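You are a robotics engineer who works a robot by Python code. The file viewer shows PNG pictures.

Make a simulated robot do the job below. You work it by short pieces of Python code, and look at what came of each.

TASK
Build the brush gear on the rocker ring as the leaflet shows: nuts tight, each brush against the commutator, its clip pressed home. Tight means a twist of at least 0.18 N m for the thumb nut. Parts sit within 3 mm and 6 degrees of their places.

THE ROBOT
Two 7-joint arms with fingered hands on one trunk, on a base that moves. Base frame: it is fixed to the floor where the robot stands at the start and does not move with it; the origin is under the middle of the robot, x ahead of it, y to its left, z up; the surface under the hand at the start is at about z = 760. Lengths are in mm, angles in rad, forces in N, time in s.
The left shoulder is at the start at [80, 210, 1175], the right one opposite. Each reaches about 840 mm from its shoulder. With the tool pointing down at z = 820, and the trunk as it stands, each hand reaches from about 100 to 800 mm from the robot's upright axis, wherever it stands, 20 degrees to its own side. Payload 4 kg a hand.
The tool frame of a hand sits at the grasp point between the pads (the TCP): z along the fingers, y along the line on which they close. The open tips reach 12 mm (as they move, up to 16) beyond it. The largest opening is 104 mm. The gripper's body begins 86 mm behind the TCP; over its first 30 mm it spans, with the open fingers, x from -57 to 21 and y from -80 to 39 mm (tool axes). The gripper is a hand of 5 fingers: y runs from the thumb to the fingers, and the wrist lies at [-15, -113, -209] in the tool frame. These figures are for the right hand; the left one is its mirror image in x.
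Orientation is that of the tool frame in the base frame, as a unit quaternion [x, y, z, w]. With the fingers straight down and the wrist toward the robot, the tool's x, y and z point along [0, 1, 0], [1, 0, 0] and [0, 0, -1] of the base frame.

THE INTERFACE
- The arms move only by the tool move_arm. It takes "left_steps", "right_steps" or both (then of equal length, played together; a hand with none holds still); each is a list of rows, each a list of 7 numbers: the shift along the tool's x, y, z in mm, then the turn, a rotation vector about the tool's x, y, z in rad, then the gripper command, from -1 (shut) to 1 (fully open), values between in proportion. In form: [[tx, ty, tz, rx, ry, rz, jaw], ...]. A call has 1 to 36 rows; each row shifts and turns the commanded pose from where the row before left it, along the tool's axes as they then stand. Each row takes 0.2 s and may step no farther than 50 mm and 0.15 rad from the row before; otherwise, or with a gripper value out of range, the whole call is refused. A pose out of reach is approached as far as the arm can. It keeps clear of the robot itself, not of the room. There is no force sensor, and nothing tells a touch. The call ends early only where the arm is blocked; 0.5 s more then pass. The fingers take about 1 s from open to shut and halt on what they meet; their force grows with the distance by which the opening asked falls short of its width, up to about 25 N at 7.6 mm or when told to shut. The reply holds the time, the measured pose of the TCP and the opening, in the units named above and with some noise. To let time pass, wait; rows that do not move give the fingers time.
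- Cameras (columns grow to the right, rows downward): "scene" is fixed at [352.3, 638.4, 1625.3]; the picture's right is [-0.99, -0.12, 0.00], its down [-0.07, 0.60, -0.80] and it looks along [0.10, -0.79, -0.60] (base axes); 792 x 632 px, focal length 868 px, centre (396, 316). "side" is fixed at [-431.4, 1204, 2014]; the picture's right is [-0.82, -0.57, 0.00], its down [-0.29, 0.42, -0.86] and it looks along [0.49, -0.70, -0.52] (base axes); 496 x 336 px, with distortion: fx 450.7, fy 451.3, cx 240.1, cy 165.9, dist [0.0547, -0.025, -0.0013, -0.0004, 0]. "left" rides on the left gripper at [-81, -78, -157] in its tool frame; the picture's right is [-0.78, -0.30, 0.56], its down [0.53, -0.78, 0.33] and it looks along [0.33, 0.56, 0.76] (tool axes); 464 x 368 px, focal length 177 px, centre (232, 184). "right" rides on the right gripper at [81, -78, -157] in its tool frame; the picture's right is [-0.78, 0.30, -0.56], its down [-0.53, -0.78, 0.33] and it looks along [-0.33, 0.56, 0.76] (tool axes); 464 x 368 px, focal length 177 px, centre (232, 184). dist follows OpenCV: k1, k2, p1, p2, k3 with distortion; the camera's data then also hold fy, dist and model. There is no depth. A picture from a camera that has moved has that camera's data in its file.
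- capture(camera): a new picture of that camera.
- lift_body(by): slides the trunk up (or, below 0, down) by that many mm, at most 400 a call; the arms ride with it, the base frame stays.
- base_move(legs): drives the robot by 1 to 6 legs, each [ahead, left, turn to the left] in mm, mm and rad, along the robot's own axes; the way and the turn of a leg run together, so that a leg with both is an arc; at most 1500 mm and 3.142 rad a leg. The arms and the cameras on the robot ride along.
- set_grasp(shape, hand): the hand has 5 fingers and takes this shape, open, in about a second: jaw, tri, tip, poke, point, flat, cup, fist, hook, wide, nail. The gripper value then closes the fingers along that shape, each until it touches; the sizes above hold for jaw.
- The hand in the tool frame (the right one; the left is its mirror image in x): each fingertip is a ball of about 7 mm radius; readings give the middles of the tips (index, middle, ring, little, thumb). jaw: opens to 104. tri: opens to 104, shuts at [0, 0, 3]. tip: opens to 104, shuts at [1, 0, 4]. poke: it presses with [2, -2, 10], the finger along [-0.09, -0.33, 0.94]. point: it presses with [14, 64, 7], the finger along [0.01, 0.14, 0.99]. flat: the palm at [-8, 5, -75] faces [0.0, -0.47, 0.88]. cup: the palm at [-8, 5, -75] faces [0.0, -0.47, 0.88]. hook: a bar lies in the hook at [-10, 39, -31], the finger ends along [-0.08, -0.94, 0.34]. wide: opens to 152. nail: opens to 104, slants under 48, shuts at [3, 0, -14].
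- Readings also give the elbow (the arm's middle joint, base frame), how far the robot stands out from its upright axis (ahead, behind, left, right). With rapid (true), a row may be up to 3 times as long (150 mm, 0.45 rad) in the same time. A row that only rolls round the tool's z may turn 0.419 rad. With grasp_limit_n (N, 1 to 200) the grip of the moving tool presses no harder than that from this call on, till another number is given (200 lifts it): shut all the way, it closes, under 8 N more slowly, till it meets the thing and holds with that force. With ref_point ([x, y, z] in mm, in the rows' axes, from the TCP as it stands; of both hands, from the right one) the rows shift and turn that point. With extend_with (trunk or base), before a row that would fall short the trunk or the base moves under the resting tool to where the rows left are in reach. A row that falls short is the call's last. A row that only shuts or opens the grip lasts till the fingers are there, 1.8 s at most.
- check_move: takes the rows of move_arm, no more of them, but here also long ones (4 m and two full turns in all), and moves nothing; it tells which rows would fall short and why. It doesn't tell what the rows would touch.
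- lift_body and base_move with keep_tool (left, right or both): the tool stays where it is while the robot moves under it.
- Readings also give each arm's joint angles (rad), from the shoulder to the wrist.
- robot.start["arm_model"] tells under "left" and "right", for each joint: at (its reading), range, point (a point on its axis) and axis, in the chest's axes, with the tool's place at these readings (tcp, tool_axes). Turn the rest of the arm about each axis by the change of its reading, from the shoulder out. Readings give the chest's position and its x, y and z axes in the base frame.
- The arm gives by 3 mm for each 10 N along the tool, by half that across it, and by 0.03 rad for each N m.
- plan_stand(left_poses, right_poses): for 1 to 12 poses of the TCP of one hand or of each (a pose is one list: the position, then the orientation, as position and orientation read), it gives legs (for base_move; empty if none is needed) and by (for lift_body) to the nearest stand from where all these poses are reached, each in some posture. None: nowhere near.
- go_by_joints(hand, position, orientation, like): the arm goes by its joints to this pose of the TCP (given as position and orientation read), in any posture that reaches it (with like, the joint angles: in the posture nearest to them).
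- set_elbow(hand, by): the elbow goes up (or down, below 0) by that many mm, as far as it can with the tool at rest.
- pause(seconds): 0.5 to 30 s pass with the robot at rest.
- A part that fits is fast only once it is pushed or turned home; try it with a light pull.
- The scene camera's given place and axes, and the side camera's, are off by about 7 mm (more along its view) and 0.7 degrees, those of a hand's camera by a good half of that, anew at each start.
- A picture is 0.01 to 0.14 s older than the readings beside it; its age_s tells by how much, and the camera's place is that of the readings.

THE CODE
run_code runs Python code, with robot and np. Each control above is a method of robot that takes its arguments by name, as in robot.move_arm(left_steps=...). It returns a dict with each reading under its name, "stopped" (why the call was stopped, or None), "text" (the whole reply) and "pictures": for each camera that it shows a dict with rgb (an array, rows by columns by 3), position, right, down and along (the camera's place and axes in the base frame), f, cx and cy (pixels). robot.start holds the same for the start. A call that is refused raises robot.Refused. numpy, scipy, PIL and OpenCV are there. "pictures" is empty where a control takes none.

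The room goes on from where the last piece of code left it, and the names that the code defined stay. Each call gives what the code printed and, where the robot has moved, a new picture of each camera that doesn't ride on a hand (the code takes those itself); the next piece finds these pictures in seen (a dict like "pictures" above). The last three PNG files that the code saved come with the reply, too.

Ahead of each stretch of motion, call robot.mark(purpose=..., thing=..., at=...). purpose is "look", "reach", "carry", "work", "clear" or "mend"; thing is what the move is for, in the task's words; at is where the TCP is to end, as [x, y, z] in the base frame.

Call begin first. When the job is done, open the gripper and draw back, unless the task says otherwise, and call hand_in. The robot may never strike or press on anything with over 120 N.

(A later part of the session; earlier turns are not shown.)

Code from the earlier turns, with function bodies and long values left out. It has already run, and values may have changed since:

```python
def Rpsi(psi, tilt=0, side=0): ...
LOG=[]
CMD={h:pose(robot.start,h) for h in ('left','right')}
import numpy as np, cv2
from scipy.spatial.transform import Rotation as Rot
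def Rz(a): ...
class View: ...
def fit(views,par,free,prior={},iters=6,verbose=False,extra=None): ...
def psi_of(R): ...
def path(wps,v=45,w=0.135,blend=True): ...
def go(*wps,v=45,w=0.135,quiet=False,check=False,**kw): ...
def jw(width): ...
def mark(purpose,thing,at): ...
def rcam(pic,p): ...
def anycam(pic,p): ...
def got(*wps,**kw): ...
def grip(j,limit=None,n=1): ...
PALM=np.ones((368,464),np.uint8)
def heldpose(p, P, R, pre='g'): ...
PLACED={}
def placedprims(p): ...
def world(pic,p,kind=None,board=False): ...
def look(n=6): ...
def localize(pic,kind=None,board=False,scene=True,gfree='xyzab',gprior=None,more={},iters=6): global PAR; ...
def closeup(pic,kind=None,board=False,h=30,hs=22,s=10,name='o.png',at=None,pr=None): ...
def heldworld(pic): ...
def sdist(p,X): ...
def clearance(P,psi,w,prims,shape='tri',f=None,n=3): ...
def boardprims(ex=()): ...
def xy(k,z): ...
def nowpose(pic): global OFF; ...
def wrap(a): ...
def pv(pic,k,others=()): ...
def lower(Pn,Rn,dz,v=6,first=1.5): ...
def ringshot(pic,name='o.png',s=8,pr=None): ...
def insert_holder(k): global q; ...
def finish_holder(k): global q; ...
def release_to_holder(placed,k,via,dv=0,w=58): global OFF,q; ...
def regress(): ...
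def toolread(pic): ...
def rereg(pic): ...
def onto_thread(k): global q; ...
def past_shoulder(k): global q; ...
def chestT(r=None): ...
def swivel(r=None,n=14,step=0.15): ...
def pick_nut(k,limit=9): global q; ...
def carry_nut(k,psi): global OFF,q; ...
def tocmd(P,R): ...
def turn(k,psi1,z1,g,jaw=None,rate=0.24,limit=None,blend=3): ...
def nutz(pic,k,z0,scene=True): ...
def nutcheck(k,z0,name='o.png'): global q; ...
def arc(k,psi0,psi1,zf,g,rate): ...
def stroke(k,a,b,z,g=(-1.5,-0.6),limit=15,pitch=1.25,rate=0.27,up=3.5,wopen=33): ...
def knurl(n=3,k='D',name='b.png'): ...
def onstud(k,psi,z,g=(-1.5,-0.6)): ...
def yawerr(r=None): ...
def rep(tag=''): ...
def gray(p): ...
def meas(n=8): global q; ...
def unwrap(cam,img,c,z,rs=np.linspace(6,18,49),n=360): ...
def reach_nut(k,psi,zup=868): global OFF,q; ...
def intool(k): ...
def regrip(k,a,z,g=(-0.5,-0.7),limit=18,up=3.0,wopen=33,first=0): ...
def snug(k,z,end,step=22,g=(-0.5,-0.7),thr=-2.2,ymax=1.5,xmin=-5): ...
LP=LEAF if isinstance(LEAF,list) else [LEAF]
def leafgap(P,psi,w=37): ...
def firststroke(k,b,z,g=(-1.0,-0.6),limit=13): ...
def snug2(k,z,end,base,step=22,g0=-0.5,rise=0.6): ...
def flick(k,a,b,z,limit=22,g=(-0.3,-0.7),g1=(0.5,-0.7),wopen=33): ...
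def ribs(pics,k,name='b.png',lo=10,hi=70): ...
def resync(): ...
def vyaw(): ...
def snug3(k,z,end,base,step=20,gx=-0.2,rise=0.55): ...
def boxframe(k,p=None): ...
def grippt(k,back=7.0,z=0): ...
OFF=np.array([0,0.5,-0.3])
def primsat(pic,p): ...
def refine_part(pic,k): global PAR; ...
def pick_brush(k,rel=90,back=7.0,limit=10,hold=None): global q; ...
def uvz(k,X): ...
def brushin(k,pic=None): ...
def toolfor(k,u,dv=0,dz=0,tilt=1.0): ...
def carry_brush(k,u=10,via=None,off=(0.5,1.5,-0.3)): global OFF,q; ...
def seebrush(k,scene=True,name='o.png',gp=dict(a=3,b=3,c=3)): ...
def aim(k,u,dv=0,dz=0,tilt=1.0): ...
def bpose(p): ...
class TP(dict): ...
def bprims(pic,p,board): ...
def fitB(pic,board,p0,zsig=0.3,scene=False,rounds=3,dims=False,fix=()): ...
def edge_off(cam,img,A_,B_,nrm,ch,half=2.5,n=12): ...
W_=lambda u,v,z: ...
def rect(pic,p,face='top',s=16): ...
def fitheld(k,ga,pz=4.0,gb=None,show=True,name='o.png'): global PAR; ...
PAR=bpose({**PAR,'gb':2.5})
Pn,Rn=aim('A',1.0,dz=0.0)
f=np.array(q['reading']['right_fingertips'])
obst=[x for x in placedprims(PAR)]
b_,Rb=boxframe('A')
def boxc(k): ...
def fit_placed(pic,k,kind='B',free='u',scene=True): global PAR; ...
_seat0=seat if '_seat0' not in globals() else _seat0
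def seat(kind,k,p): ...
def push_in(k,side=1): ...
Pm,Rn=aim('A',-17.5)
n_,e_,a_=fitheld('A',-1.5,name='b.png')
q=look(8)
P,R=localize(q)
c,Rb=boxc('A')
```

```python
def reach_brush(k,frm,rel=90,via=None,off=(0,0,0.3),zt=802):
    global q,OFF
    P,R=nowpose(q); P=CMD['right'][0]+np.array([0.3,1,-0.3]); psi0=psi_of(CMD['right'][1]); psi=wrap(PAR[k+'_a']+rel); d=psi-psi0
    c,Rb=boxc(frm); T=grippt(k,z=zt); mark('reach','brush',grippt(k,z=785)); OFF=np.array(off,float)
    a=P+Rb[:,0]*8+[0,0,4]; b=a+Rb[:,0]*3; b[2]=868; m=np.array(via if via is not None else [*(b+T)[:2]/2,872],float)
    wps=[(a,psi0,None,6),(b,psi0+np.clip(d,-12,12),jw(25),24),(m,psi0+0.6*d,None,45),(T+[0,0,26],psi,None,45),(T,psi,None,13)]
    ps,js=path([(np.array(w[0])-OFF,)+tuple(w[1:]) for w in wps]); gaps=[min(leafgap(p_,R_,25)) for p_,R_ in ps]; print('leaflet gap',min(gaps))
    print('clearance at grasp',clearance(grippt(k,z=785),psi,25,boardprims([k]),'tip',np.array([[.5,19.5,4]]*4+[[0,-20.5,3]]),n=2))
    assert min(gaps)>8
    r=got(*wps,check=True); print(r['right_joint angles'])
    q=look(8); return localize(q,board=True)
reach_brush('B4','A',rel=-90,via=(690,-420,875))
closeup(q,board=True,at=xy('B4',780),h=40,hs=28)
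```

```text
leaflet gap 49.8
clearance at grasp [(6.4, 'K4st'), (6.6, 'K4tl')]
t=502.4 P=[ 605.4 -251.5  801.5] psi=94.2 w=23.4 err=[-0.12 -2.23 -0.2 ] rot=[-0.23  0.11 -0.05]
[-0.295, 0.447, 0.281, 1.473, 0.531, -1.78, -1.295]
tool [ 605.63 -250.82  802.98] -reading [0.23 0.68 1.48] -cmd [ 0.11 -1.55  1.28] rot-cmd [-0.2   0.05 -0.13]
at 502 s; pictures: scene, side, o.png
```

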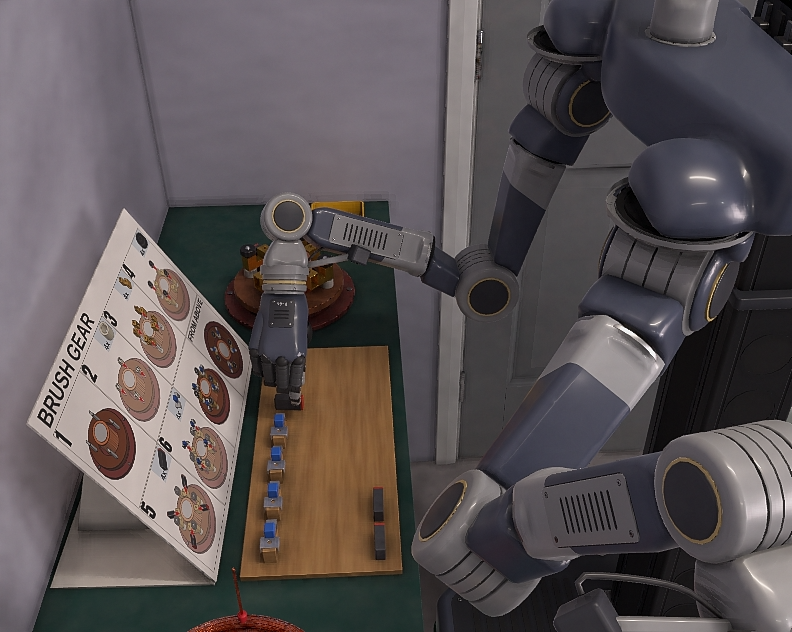

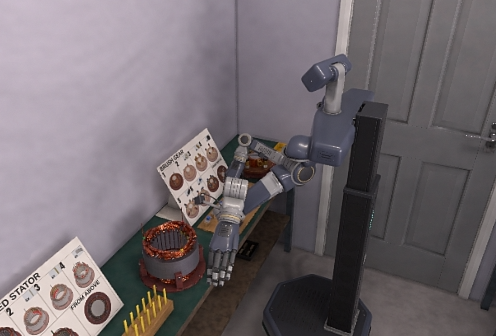

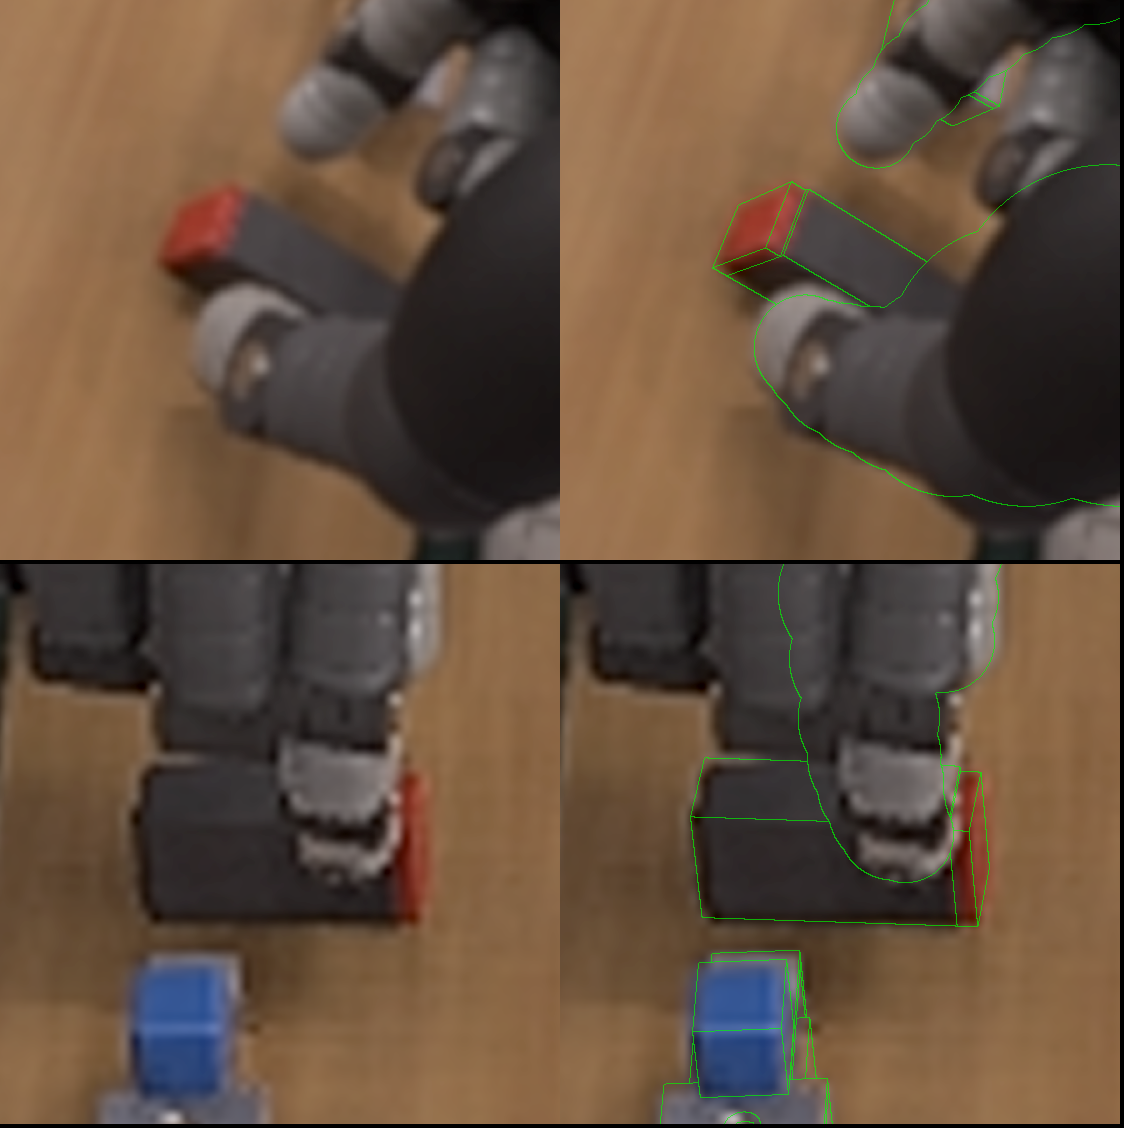

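```python
pick_brush('B4',rel=-90)
closeup(q,'B',board=True,at=heldworld(q)[0]+[0,0,10],h=36,hs=26)
```

```text
B4 [-0.1, -0.02, 0.1]
t=503.5 P=[ 607.4 -248.9  784.7] psi=94.2 w=23.4 err=[ 1.68 -1.16  0.98] rot=[-0.24  0.22 -0.28]
t=505.0 P=[ 607.4 -248.9  785. ] psi=94.2 w=7.4 err=[ 1.68 -1.16  1.28] rot=[-0.23  0.11 -0.28]
[[1.0, 10.0, 4.6], [-8.4, -3.8, -53.4], [-24.8, -7.5, -60.7], [-36.0, -6.5, -67.5], [0.5, -12.0, 2.8]]
tool [ 606.08 -248.32  785.74] -reading [-1.32  0.58  0.74] -cmd [ 0.36 -0.58  2.02] rot-cmd [-0.28  0.02 -0.33]
expected [-12.03  -0.83  15.  ] 90.20007139897643
tool [ 606.05 -248.31  785.74] -reading [-1.35  0.59  0.74] -cmd [ 0.33 -0.57  2.02] rot-cmd [-0.28 -0.01 -0.34]
held in tool [-12.19   0.86  15.  ] [ 0.    0.   91.65] world [ 618.14 -246.63  770.73] up [-0.01  0.28] u-heading -174.2
at 505 s; pictures: scene, side, o.png
```

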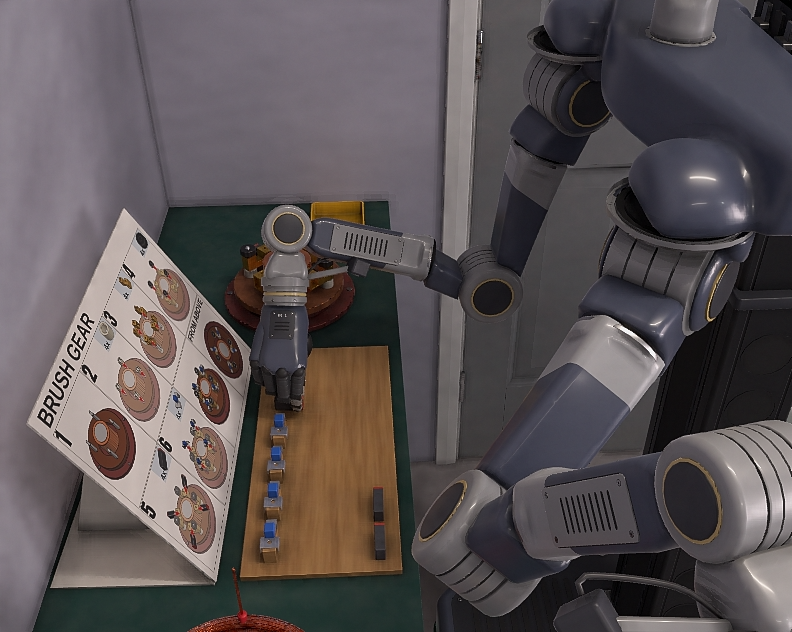

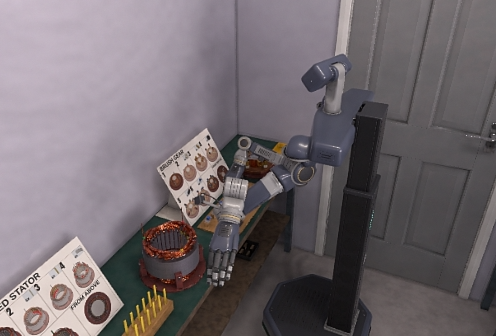

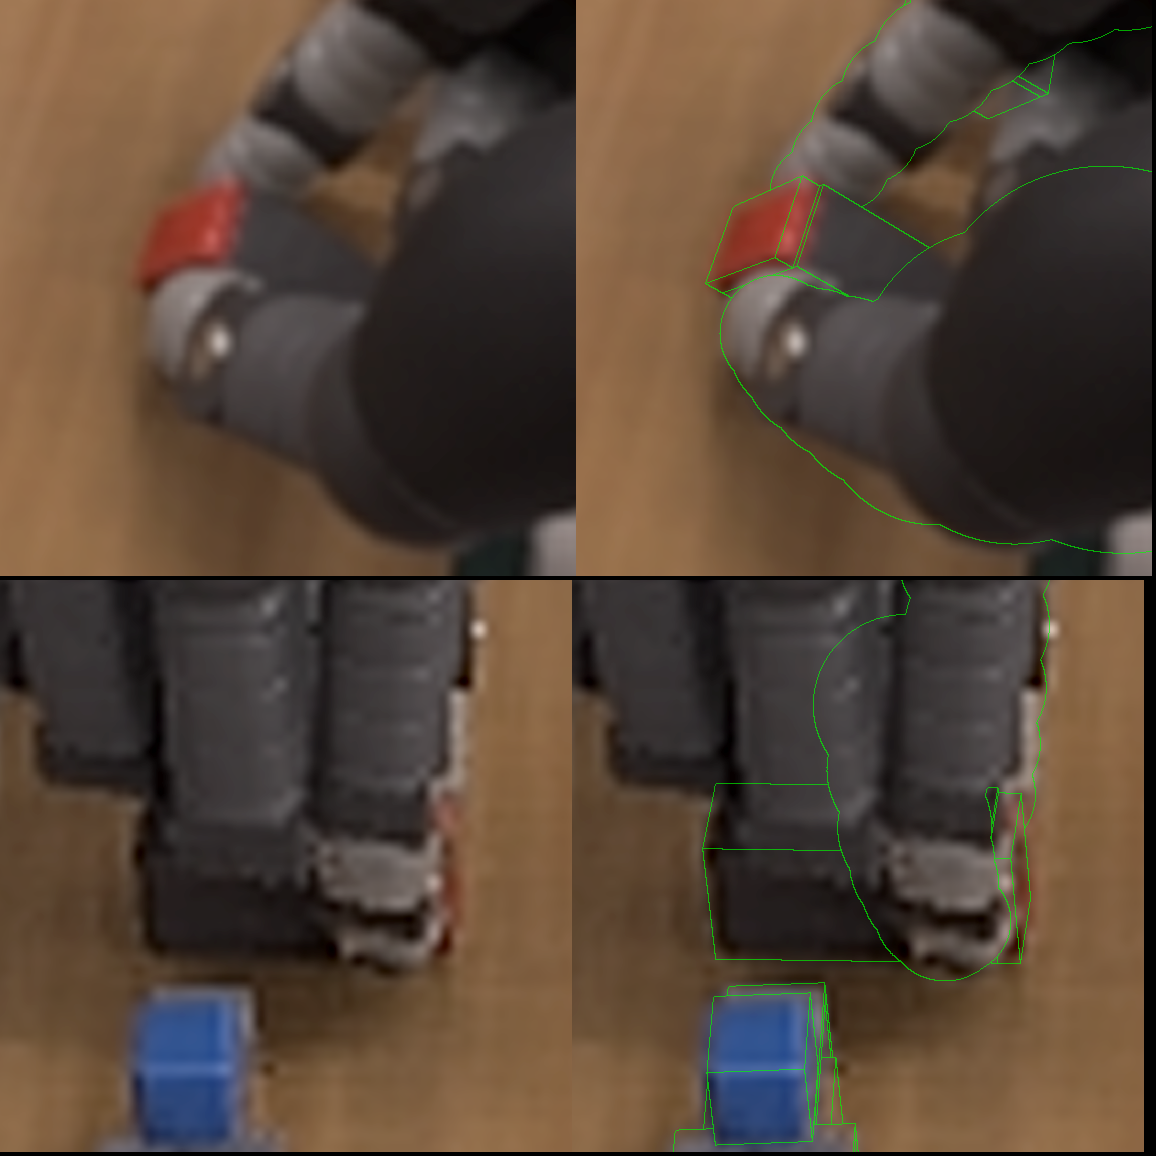

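```python
qpick4=q
PAR.update(pu_=12.75,ph_=11.0,px=0.5,py=-0.7,pz=4.,ga=0,gb=0,gc=90.5)
p_=fitB(q,True,PAR,fix=('pz','ga','gb')); PAR=bpose({**p_,'ga':1.0,'gb':2.0})
P,R=nowpose(q); Pt,Rt=toolfor('D',9); mark('carry','brush',toolfor('D',-17)[0]); psi0=psi_of(CMD['right'][1]); psi=psi_of(Rt); d=psi-psi0
OFF=np.array([0.3,1.3,0.3])
wps=[(P+[0,0,8],psi0,None,8),(P+[0,0,36],psi0-3,None,22),((655,-350,868),psi0+0.5*d,None,30),((Pt[0]-8,Pt[1]+2,874),psi+8,None,30),(Pt+[0,0,30],Rt,None,24),(Pt+[0,0,8],Rt,None,22),(Pt,Rt,None,8)]
ps,js=path([(np.array(w[0])-OFF,)+tuple(w[1:]) for w in wps]); print(len(ps),'leaflet gap',min(min(leafgap(p_,R_,10)) for p_,R_ in ps))
gaps=[]
for p_,R_ in ps:
    t_,Rp=heldpose(PAR,p_+OFF,R_); X=np.array([t_+Rp@[a,b,0] for a in (-19.7,0,19.7) for b in (-6,6)])
    gaps.append(min(sdist(o,X).min() for o in placedprims(PAR)+boardprims()+LP))
print('brush gap',np.round(gaps))
assert min(gaps)>6
r=got(*wps,check=True); print(r['right_fingertips'],r['right_joint angles'])
q=look(10); PAR=bpose({**PAR,'gc':90+0}); fitheld('D',1.0)
```

```text
q156 {'px': 0.46, 'py': 1.14, 'gc': 97.29} sd {} [8.9]
23 leaflet gap 20.3
brush gap [28. 29. 37. 51. 53. 53. 53. 54. 56. 57. 59. 60. 53. 42. 31. 21. 15. 13. 15. 17. 11.  9.  9.]
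t=510.1 P=[ 742.4 -441.   824.3] psi=-44.9 w=6.2 err=[-0.77  1.96 -1.41] rot=[-0.25 -0.15  0.06]
[[1.0, 10.0, 4.6], [-7.3, -2.5, -59.1], [-24.7, -4.0, -66.2], [-37.5, -6.2, -70.8], [1.2, -11.8, 2.9]] [-0.403, 0.552, 0.476, 1.426, -0.77, -1.449, 0.789]
tool [ 741.59 -439.56  825.29] -reading [-0.81  1.44  0.99] -cmd [-1.57  3.41 -0.42] rot-cmd [-0.37  0.02 -0.02]
held in tool [-12.09   0.75  15.21] [ 1.  2. 90.] world [ 733.75 -449.29  810.39] up [0.02 0.37] u-heading 45.0
q157 {'px': 0.84, 'py': -0.24, 'gb': 2.35, 'gc': 88.96} sd {'gb': 2.05} [3.9]
nose [10.39  8.8  -0.62] tail [49.47  3.06 -0.81] roll, nose-down pitch, yaw [ 0.09 -0.28 -8.35]
at 510 s; pictures: scene, side, o.png
```

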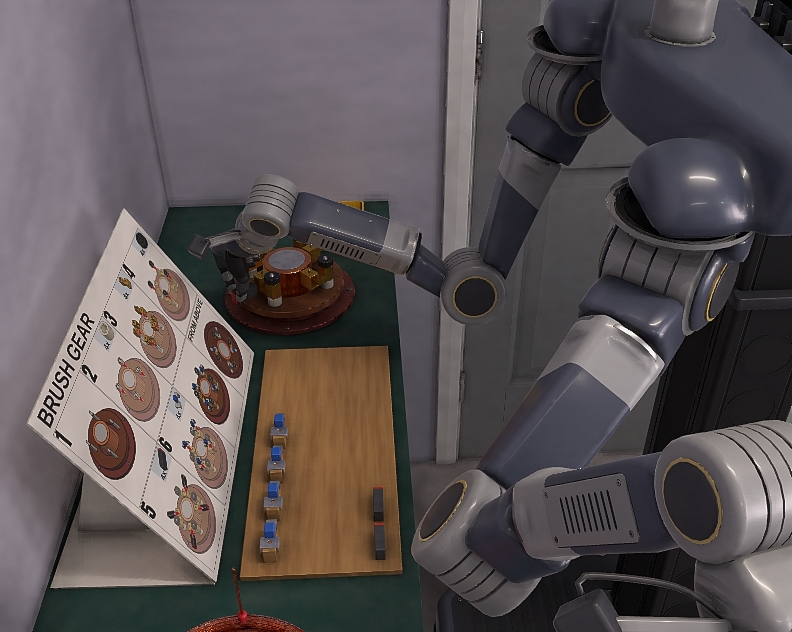

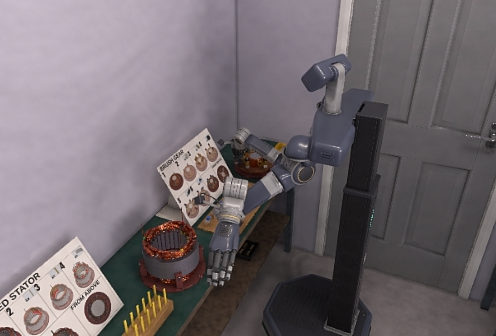

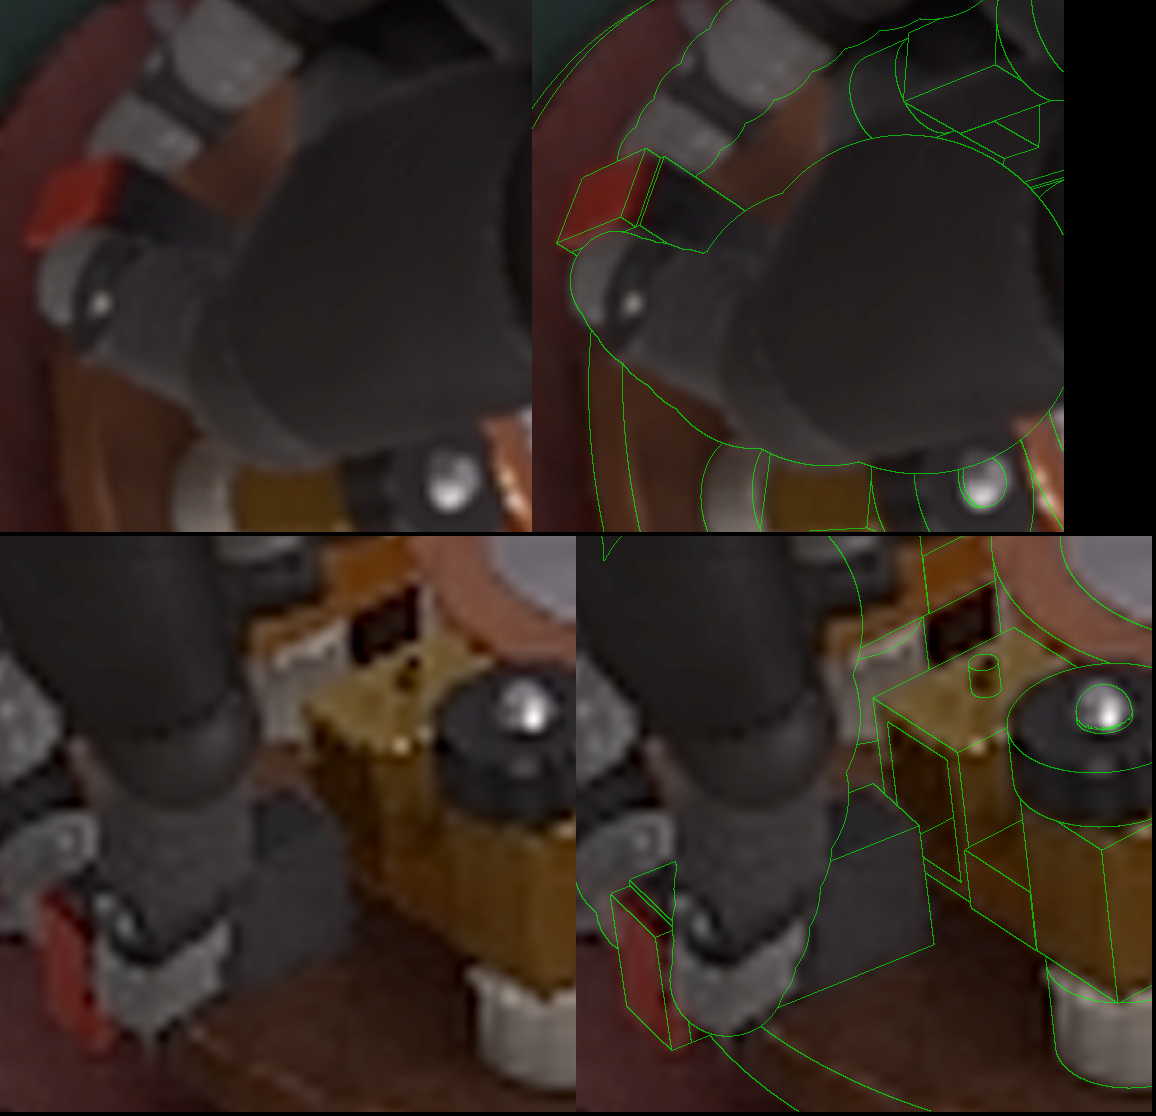

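```python
def fitboth(k,ga0,gb0=2.0,sga=1.5,sgb=1.5,spz=0.4,wh=1.,ws=1.,show=True,name='o.png',loc_=True):
    global PAR
    if loc_: localize(q,'B',gfree='')
    pic=q; p=dict(PAR)
    # local trim of the scene camera on the holder and its nut
    Vs=[View(lambda p_:(anycam(pic['scene'],p_),bprims(pic,p_,False)),p,.55,focus=['onH'+k,'onN'+k,'onS'+k],skip=['F','held'],ss=4)]
    p,sd=fit(Vs,p,dict(Sa=.01,Sb=.01,Sc=.01),{n_:(PAR[n_],.006) for n_ in('Sa','Sb','Sc')},iters=6); trim=[round(float(p[n_]-PAR[n_]),3) for n_ in('Sa','Sb','Sc')]
    for i in range(3):
        V=[View(lambda p_:(rcam(pic,p_),bprims(pic,p_,False)),p,.95,focus=['held'],skip=['F'],mask=PALM,ss=4,wt=wh),View(lambda p_:(anycam(pic['scene'],p_),bprims(pic,p_,False)),p,.55,focus=['held'],skip=['F'],ss=4,wt=ws)]
        fr=dict(px=.25,py=.25,pz=.25,ga=.7,gb=.9,gc=.7); pr=dict(px=(p['px'],1),py=(p['py'],1),pz=(4.0,spz/2),ga=(ga0,sga/2),gb=(gb0,sgb/2),gc=(p['gc'],3))
        p,sd=fit(V,p,fr,pr,iters=8)
    print('trim',trim,{k_:round(float(p[k_]),2) for k_ in fr},'sd',{k_:round(float(v),2) for k_,v in sd.items()},[round(v.rms,1) for v in V])
    keepS={n_:PAR[n_] for n_ in('Sa','Sb','Sc')}; PAR=bpose(p); out=brushin(k)
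    if show: closeup(q,'B',at=boxc(k)[0]+boxc(k)[1][:,0]*22,h=30,hs=22,name=name)
    PAR.update(keepS); return out
fitboth('D',1.0,name='b.png',ws=1.5)
Pn,Rn=aim('D',3); print(boxc('D')[1].T@(Pn-CMD['right'][0]),np.degrees(Rot.from_matrix(Rn@CMD['right'][1].T).as_rotvec()))
go((Pn,Rn,None,4),w=0.05)
q=look(12); print(q['reading']['right_fingertips']); fitboth('D',1.0,ws=1.5)
```

```text
tool [ 741.72 -439.45  825.42] -reading [-0.68  1.55  1.12] -cmd [-1.45  3.52 -0.29] rot-cmd [-0.34  0.03 -0.05]
held in tool [-11.71  -0.93  15.2 ] [ 1.    2.35 88.96] world [ 732.95 -447.71  810.45] up [0.28 0.09] u-heading 43.9
trim [-0.006, -0.003, -0.001] {'px': 0.86, 'py': -0.48, 'pz': 3.98, 'ga': 1.72, 'gb': 1.8, 'gc': 91.82} sd {'px': 0.13, 'py': 0.24, 'pz': 0.18, 'ga': 0.43, 'gb': 0.68, 'gc': 0.82} [4.3, 6.7]
nose [10.43  7.38 -0.89] tail [49.74  3.6  -0.58] roll, nose-down pitch, yaw [-0.43  0.45 -5.5 ]
[-7.21 -4.39  0.64] [-0.06  0.62  5.5 ]
t=511.1 P=[ 741.5 -451.4  827. ] psi=-39.3 w=6.2 err=[-0.73 -0.05  0.65] rot=[ 0.18 -0.13  0.15]
[[1.0, 10.0, 4.6], [-7.3, -2.5, -59.1], [-24.7, -4.0, -66.2], [-37.5, -6.2, -70.8], [1.2, -11.8, 2.9]]
tool [ 740.86 -449.91  827.02] -reading [-0.64  1.49  0.02] -cmd [-1.37  1.44  0.67] rot-cmd [ 0.14 -0.03  0.07]
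held in tool [-11.54  -0.43  15.36] [ 1.72  1.8  91.82] world [ 733.29 -459.08  811.92] up [-0.03 -0.48] u-heading 52.4
trim [-0.007, -0.002, -0.0] {'px': 1.23, 'py': -0.71, 'pz': 4.01, 'ga': 1.68, 'gb': 1.77, 'gc': 91.85} sd {'px': 0.13, 'py': 0.24, 'pz': 0.18, 'ga': 0.42, 'gb': 0.68, 'gc': 0.71} [4.9, 9.7]
nose [ 1.81 -1.17  0.73] tail [41.31 -1.07  0.97] roll, nose-down pitch, yaw [0.24 0.35 0.14]
at 511 s; pictures: scene, side, b.png, o.png
```

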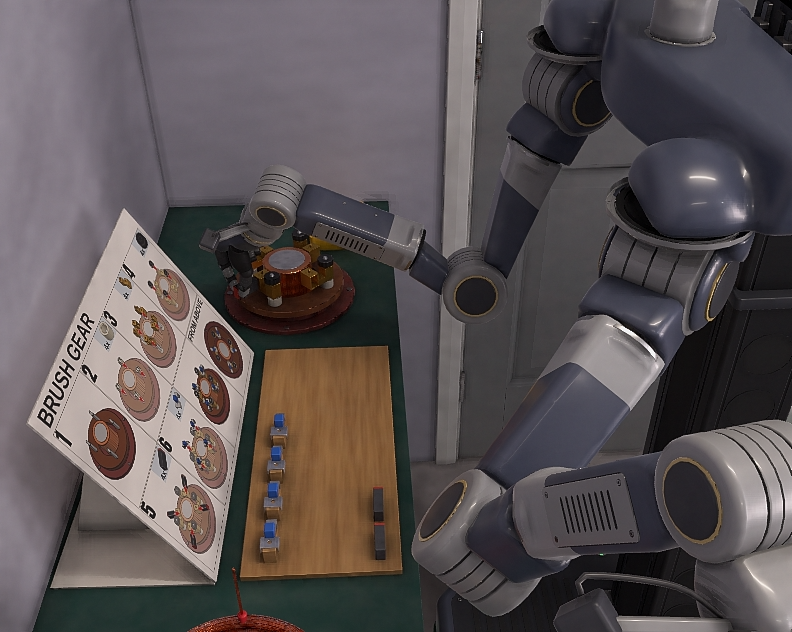

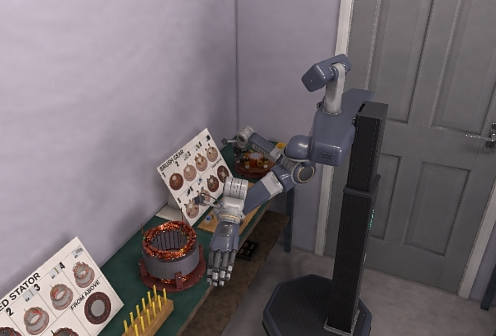

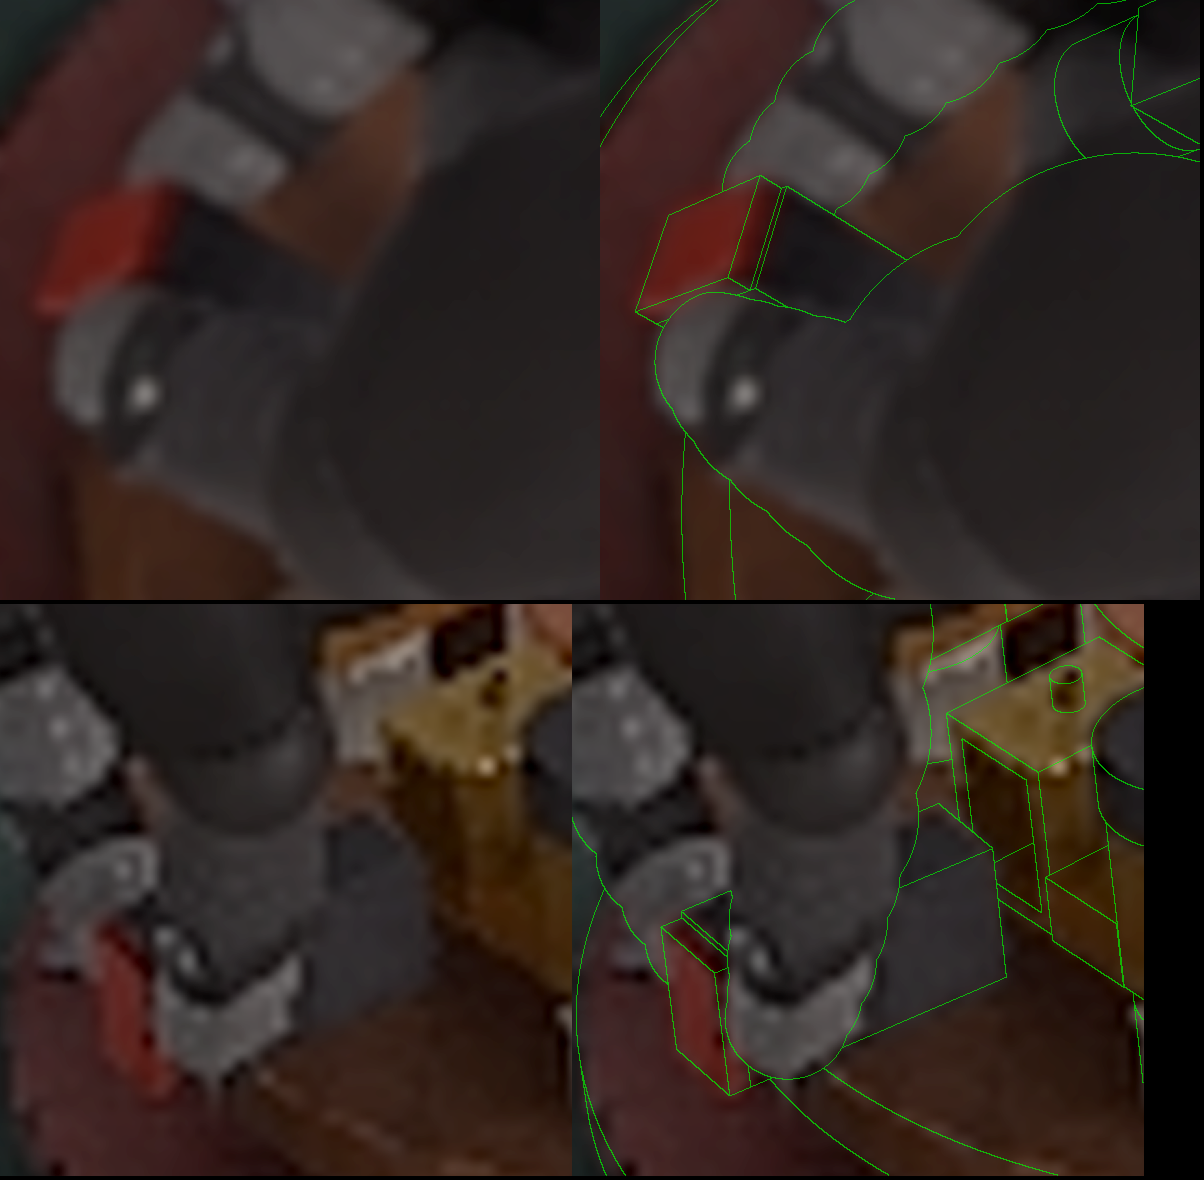

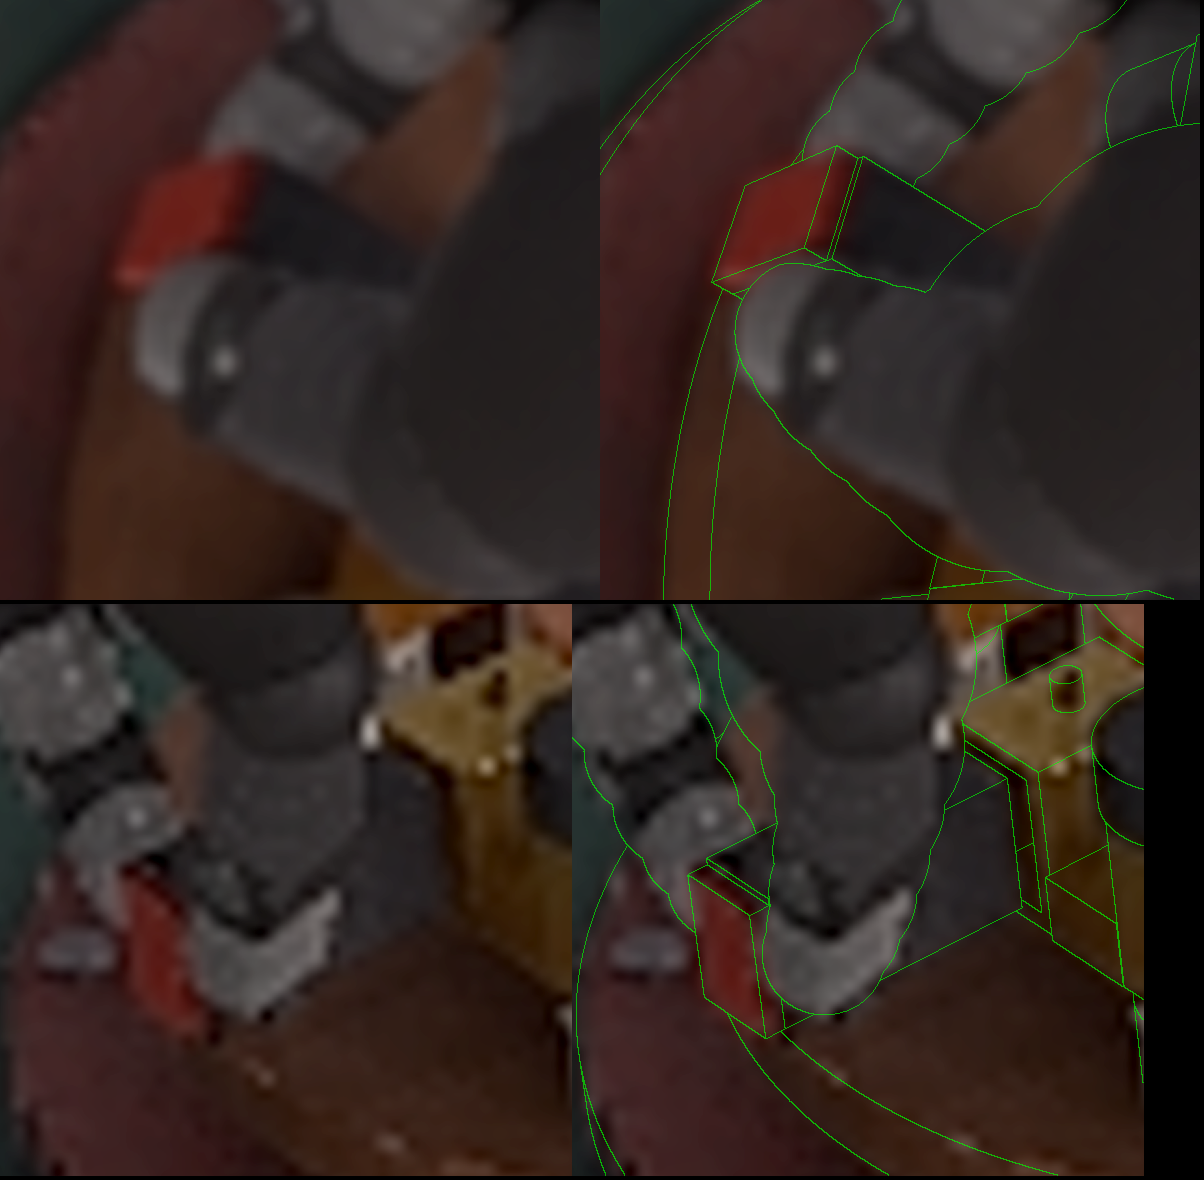

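```python
def enter(k,u1=1.2,u2=-3.5,dv=0,dz=0):
    Pn,Rn=aim(k,u1,dv,dz); Pm,_=aim(k,u2,dv,dz); print('step',boxc(k)[1].T@(Pn-CMD['right'][0]),np.degrees(Rot.from_matrix(Rn@CMD['right'][1].T).as_rotvec()))
    go((Pn,Rn,None,1.2),(Pm,Rn,None,2.5),w=0.035)
enter('D')
q=look(12); print(q['reading']['right_fingertips']); fitboth('D',1.5,ws=1.5)
```

```text
step [-0.58  1.11 -0.92] [-0.43  0.02 -0.14]
t=512.2 P=[ 737.6 -455.   826.5] psi=-39.3 w=6.2 err=[-0.52 -0.15  1.07] rot=[-0.01 -0.19  0.3 ]
[[1.0, 10.0, 4.6], [-7.3, -2.5, -59.1], [-24.7, -4.0, -66.2], [-37.5, -6.2, -70.8], [1.2, -11.8, 2.9]]
tool [ 736.91 -453.22  827.08] -reading [-0.69  1.78  0.58] -cmd [-1.21  1.63  1.65] rot-cmd [ 0.01 -0.13  0.19]
held in tool [-11.19  -0.64  15.38] [ 1.68  1.77 91.85] world [ 729.41 -462.13  812.03] up [-0.1   0.14] u-heading 52.4
trim [-0.009, -0.003, 0.003] {'px': 1.01, 'py': -0.19, 'pz': 4.01, 'ga': 2.41, 'gb': 1.94, 'gc': 93.71} sd {'px': 0.15, 'py': 0.26, 'pz': 0.19, 'ga': 0.51, 'gb': 0.71, 'gc': 0.92} [3.4, 10.7]
nose [-3.46 -1.67  0.6 ] tail [36.01 -0.3   1.08] roll, nose-down pitch, yaw [-0.04  0.69  2.  ]
at 512 s; pictures: scene, side, o.png
```

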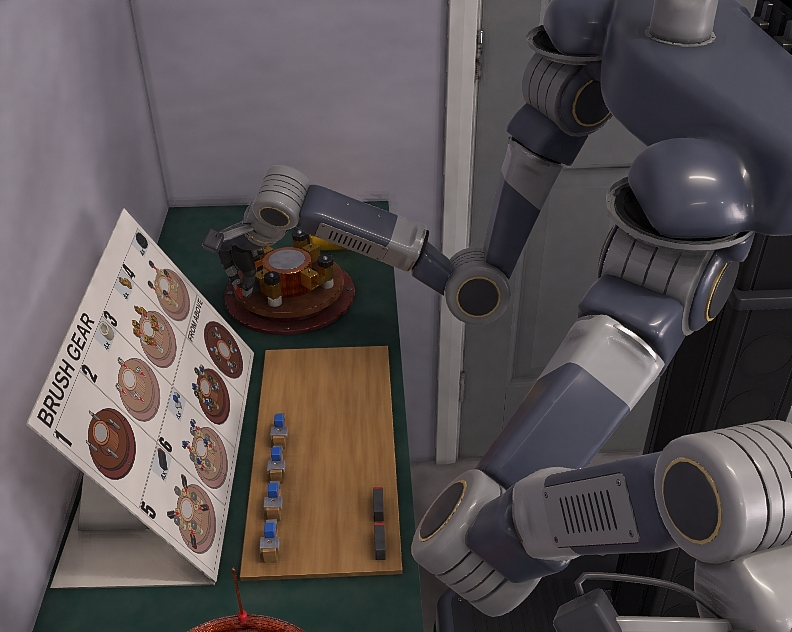

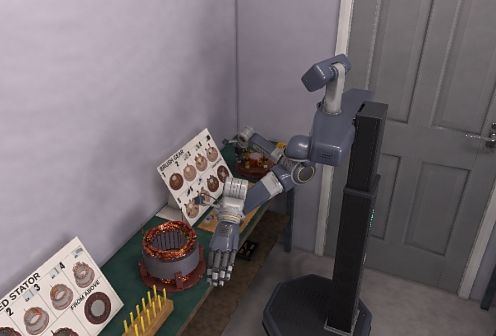

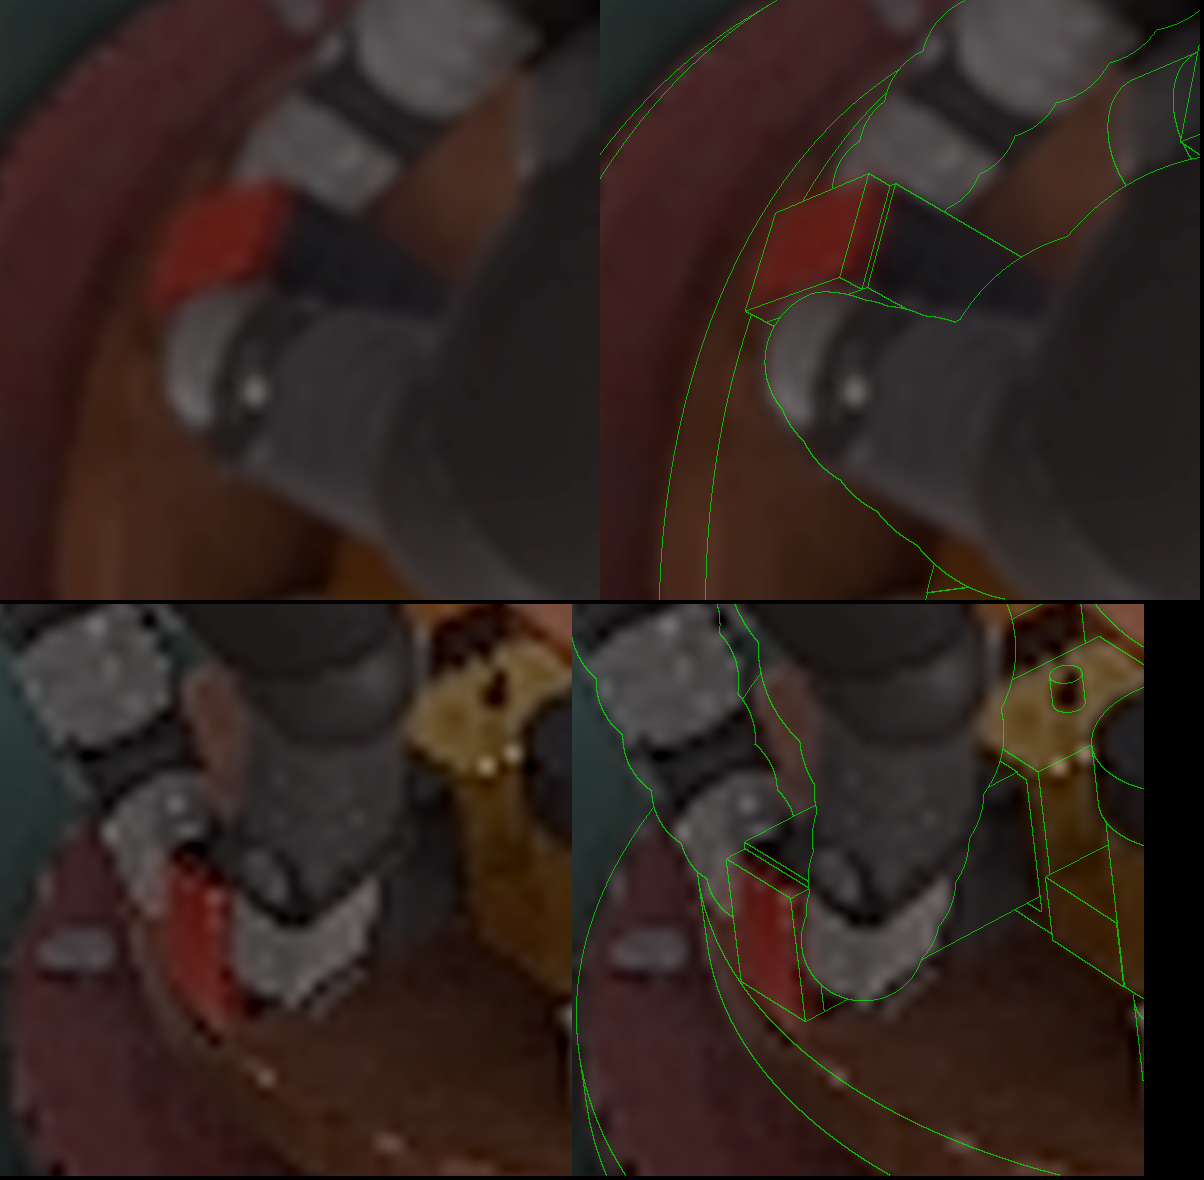

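```python
PAR=bpose({**PAR,'ga':1.8,'gc':92.2,'py':-0.5})
f=np.array(q['reading']['right_fingertips']); obst=placedprims(PAR)
for u_ in (-16,-18,-20):
    Pt,Rt=toolfor('D',u_); fo=f.copy(); fo[0][1]+=6; fo[4][1]-=6
    print(u_,clearance(Pt,Rt,0,obst,'tip',f,n=2),clearance(Pt,Rt,0,obst,'tip',fo,n=2))
Pm,Rn=aim('D',-17); print(boxc('D')[1].T@(Pm-CMD['right'][0])); go((Pm,CMD['right'][1],None,5))
q=look(6); print(q['reading']['right_fingertips']); n_,e_,a_=fitboth('D',1.5,name='b.png')
assert n_[0]<-15
def finish_brush(k,side):
    global q
    nowpose(q); push_in(k,side)
    PLACED[('B',k)]=1
    for c_ in 'uvza': PAR['B'+k+'d'+c_]=0.
    q=look(8); P,R=localize(q); fit_placed(q,k)
    c,Rb=boxc(k); print('index in box frame',Rb.T@(P+R@q['reading']['right_fingertips'][0]-c),'lag along u',Rb[:,0]@(P-q['cmd'][0]-OFF))
    closeup(q,at=c+Rb[:,0]*2,h=38,hs=24)
def push_in(k,side=1):
    c,R=boxc(k); P0,R0_=CMD['right']; U,Vv=R[:,0],R[:,1]
    tail=(R.T@(seat('B',k,PAR)[0]-c))[0]+PAR['b_l']/2; Pv=P0+OFF; u0=(R.T@(Pv-c))[0]
    mark('work','brush',c+U*(tail+6)+[0,0,4]); grip(jw(22))
    Rv=Rpsi(psi_of(R0_)); at=lambda u,v:c+U*u+Vv*v+[0,0,4]-OFF
    jc=jw(7); vv=-8.5*side; xo=0.9*side
    go((at(u0+15.5,0),Rv,None,8),(at(u0+16.5,vv),Rv,jc,5),(at(tail+9,vv),Rv,jc,5),(at(tail+3.0+xo,vv),Rv,jc,3))
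    print(LOG[-1]['right_fingertips'])
finish_brush('D',-1)
```

```text
-16 [(6.0, 'onNDb'), (9.3, 'onHDsock')] [(5.0, 'onNDb'), (8.7, 'onHDsock')]
-18 [(4.2, 'onNDb'), (7.4, 'onHDsock')] [(3.0, 'onNDb'), (6.8, 'onHDsock')]
-20 [(2.5, 'onNDb'), (5.5, 'onHDbox')] [(1.1, 'onNDb'), (4.8, 'onHDsock')]
[-13.51   0.24  -0.98]
t=513.2 P=[ 731.  -464.4  825.1] psi=-39.3 w=6.2 err=[1.33 0.99 0.65] rot=[-0.01 -0.19  0.3 ]
[[1.0, 10.0, 4.6], [-7.3, -2.5, -59.1], [-24.7, -4.0, -66.2], [-37.5, -6.2, -70.8], [1.2, -11.8, 2.9]]
tool [ 730.2  -463.7   826.67] -reading [-0.8   0.7   1.57] -cmd [0.54 1.7  2.22] rot-cmd [ 0.1  -0.08  0.32]
held in tool [-11.38  -0.39  15.42] [ 1.8   1.94 92.2 ] world [ 722.79 -472.91  811.59] up [ 0.01 -0.16] u-heading 52.9
trim [-0.011, -0.006, -0.004] {'px': 1.36, 'py': -0.64, 'pz': 4.01, 'ga': 2.31, 'gb': 1.88, 'gc': 89.07} sd {'px': 0.15, 'py': 0.26, 'pz': 0.19, 'ga': 0.51, 'gb': 0.7, 'gc': 0.94} [5.3, 8.3]
nose [-15.47   0.23   0.21] tail [23.99 -1.5   0.64] roll, nose-down pitch, yaw [ 0.06  0.63 -2.52]
t=514.7 P=[ 731.3 -466.7  824.6] psi=-39.4 w=20.8 err=[ 1.63 -1.31  0.15] rot=[0.15 0.01 0.19]
t=516.8 P=[ 723.7 -456.2  822.8] psi=-39.3 w=6.1 err=[2.02 2.91 0.29] rot=[0.   0.   0.26]
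[[1.7, 9.0, 3.9], [-9.0, -4.2, -47.0], [-25.4, -7.1, -55.6], [-37.2, -8.1, -62.9], [-0.3, -11.2, 3.1]]
tool [ 722.16 -454.81  824.35] -reading [-1.54  1.39  1.55] -cmd [0.48 4.29 1.84] rot-cmd [-0.    0.06  0.27]
{'BDdu': 0.29}
index in box frame [19.28  1.09 -0.29] lag along u 2.0245450939312053
at 517 s; pictures: scene, side, b.png, o.png
```

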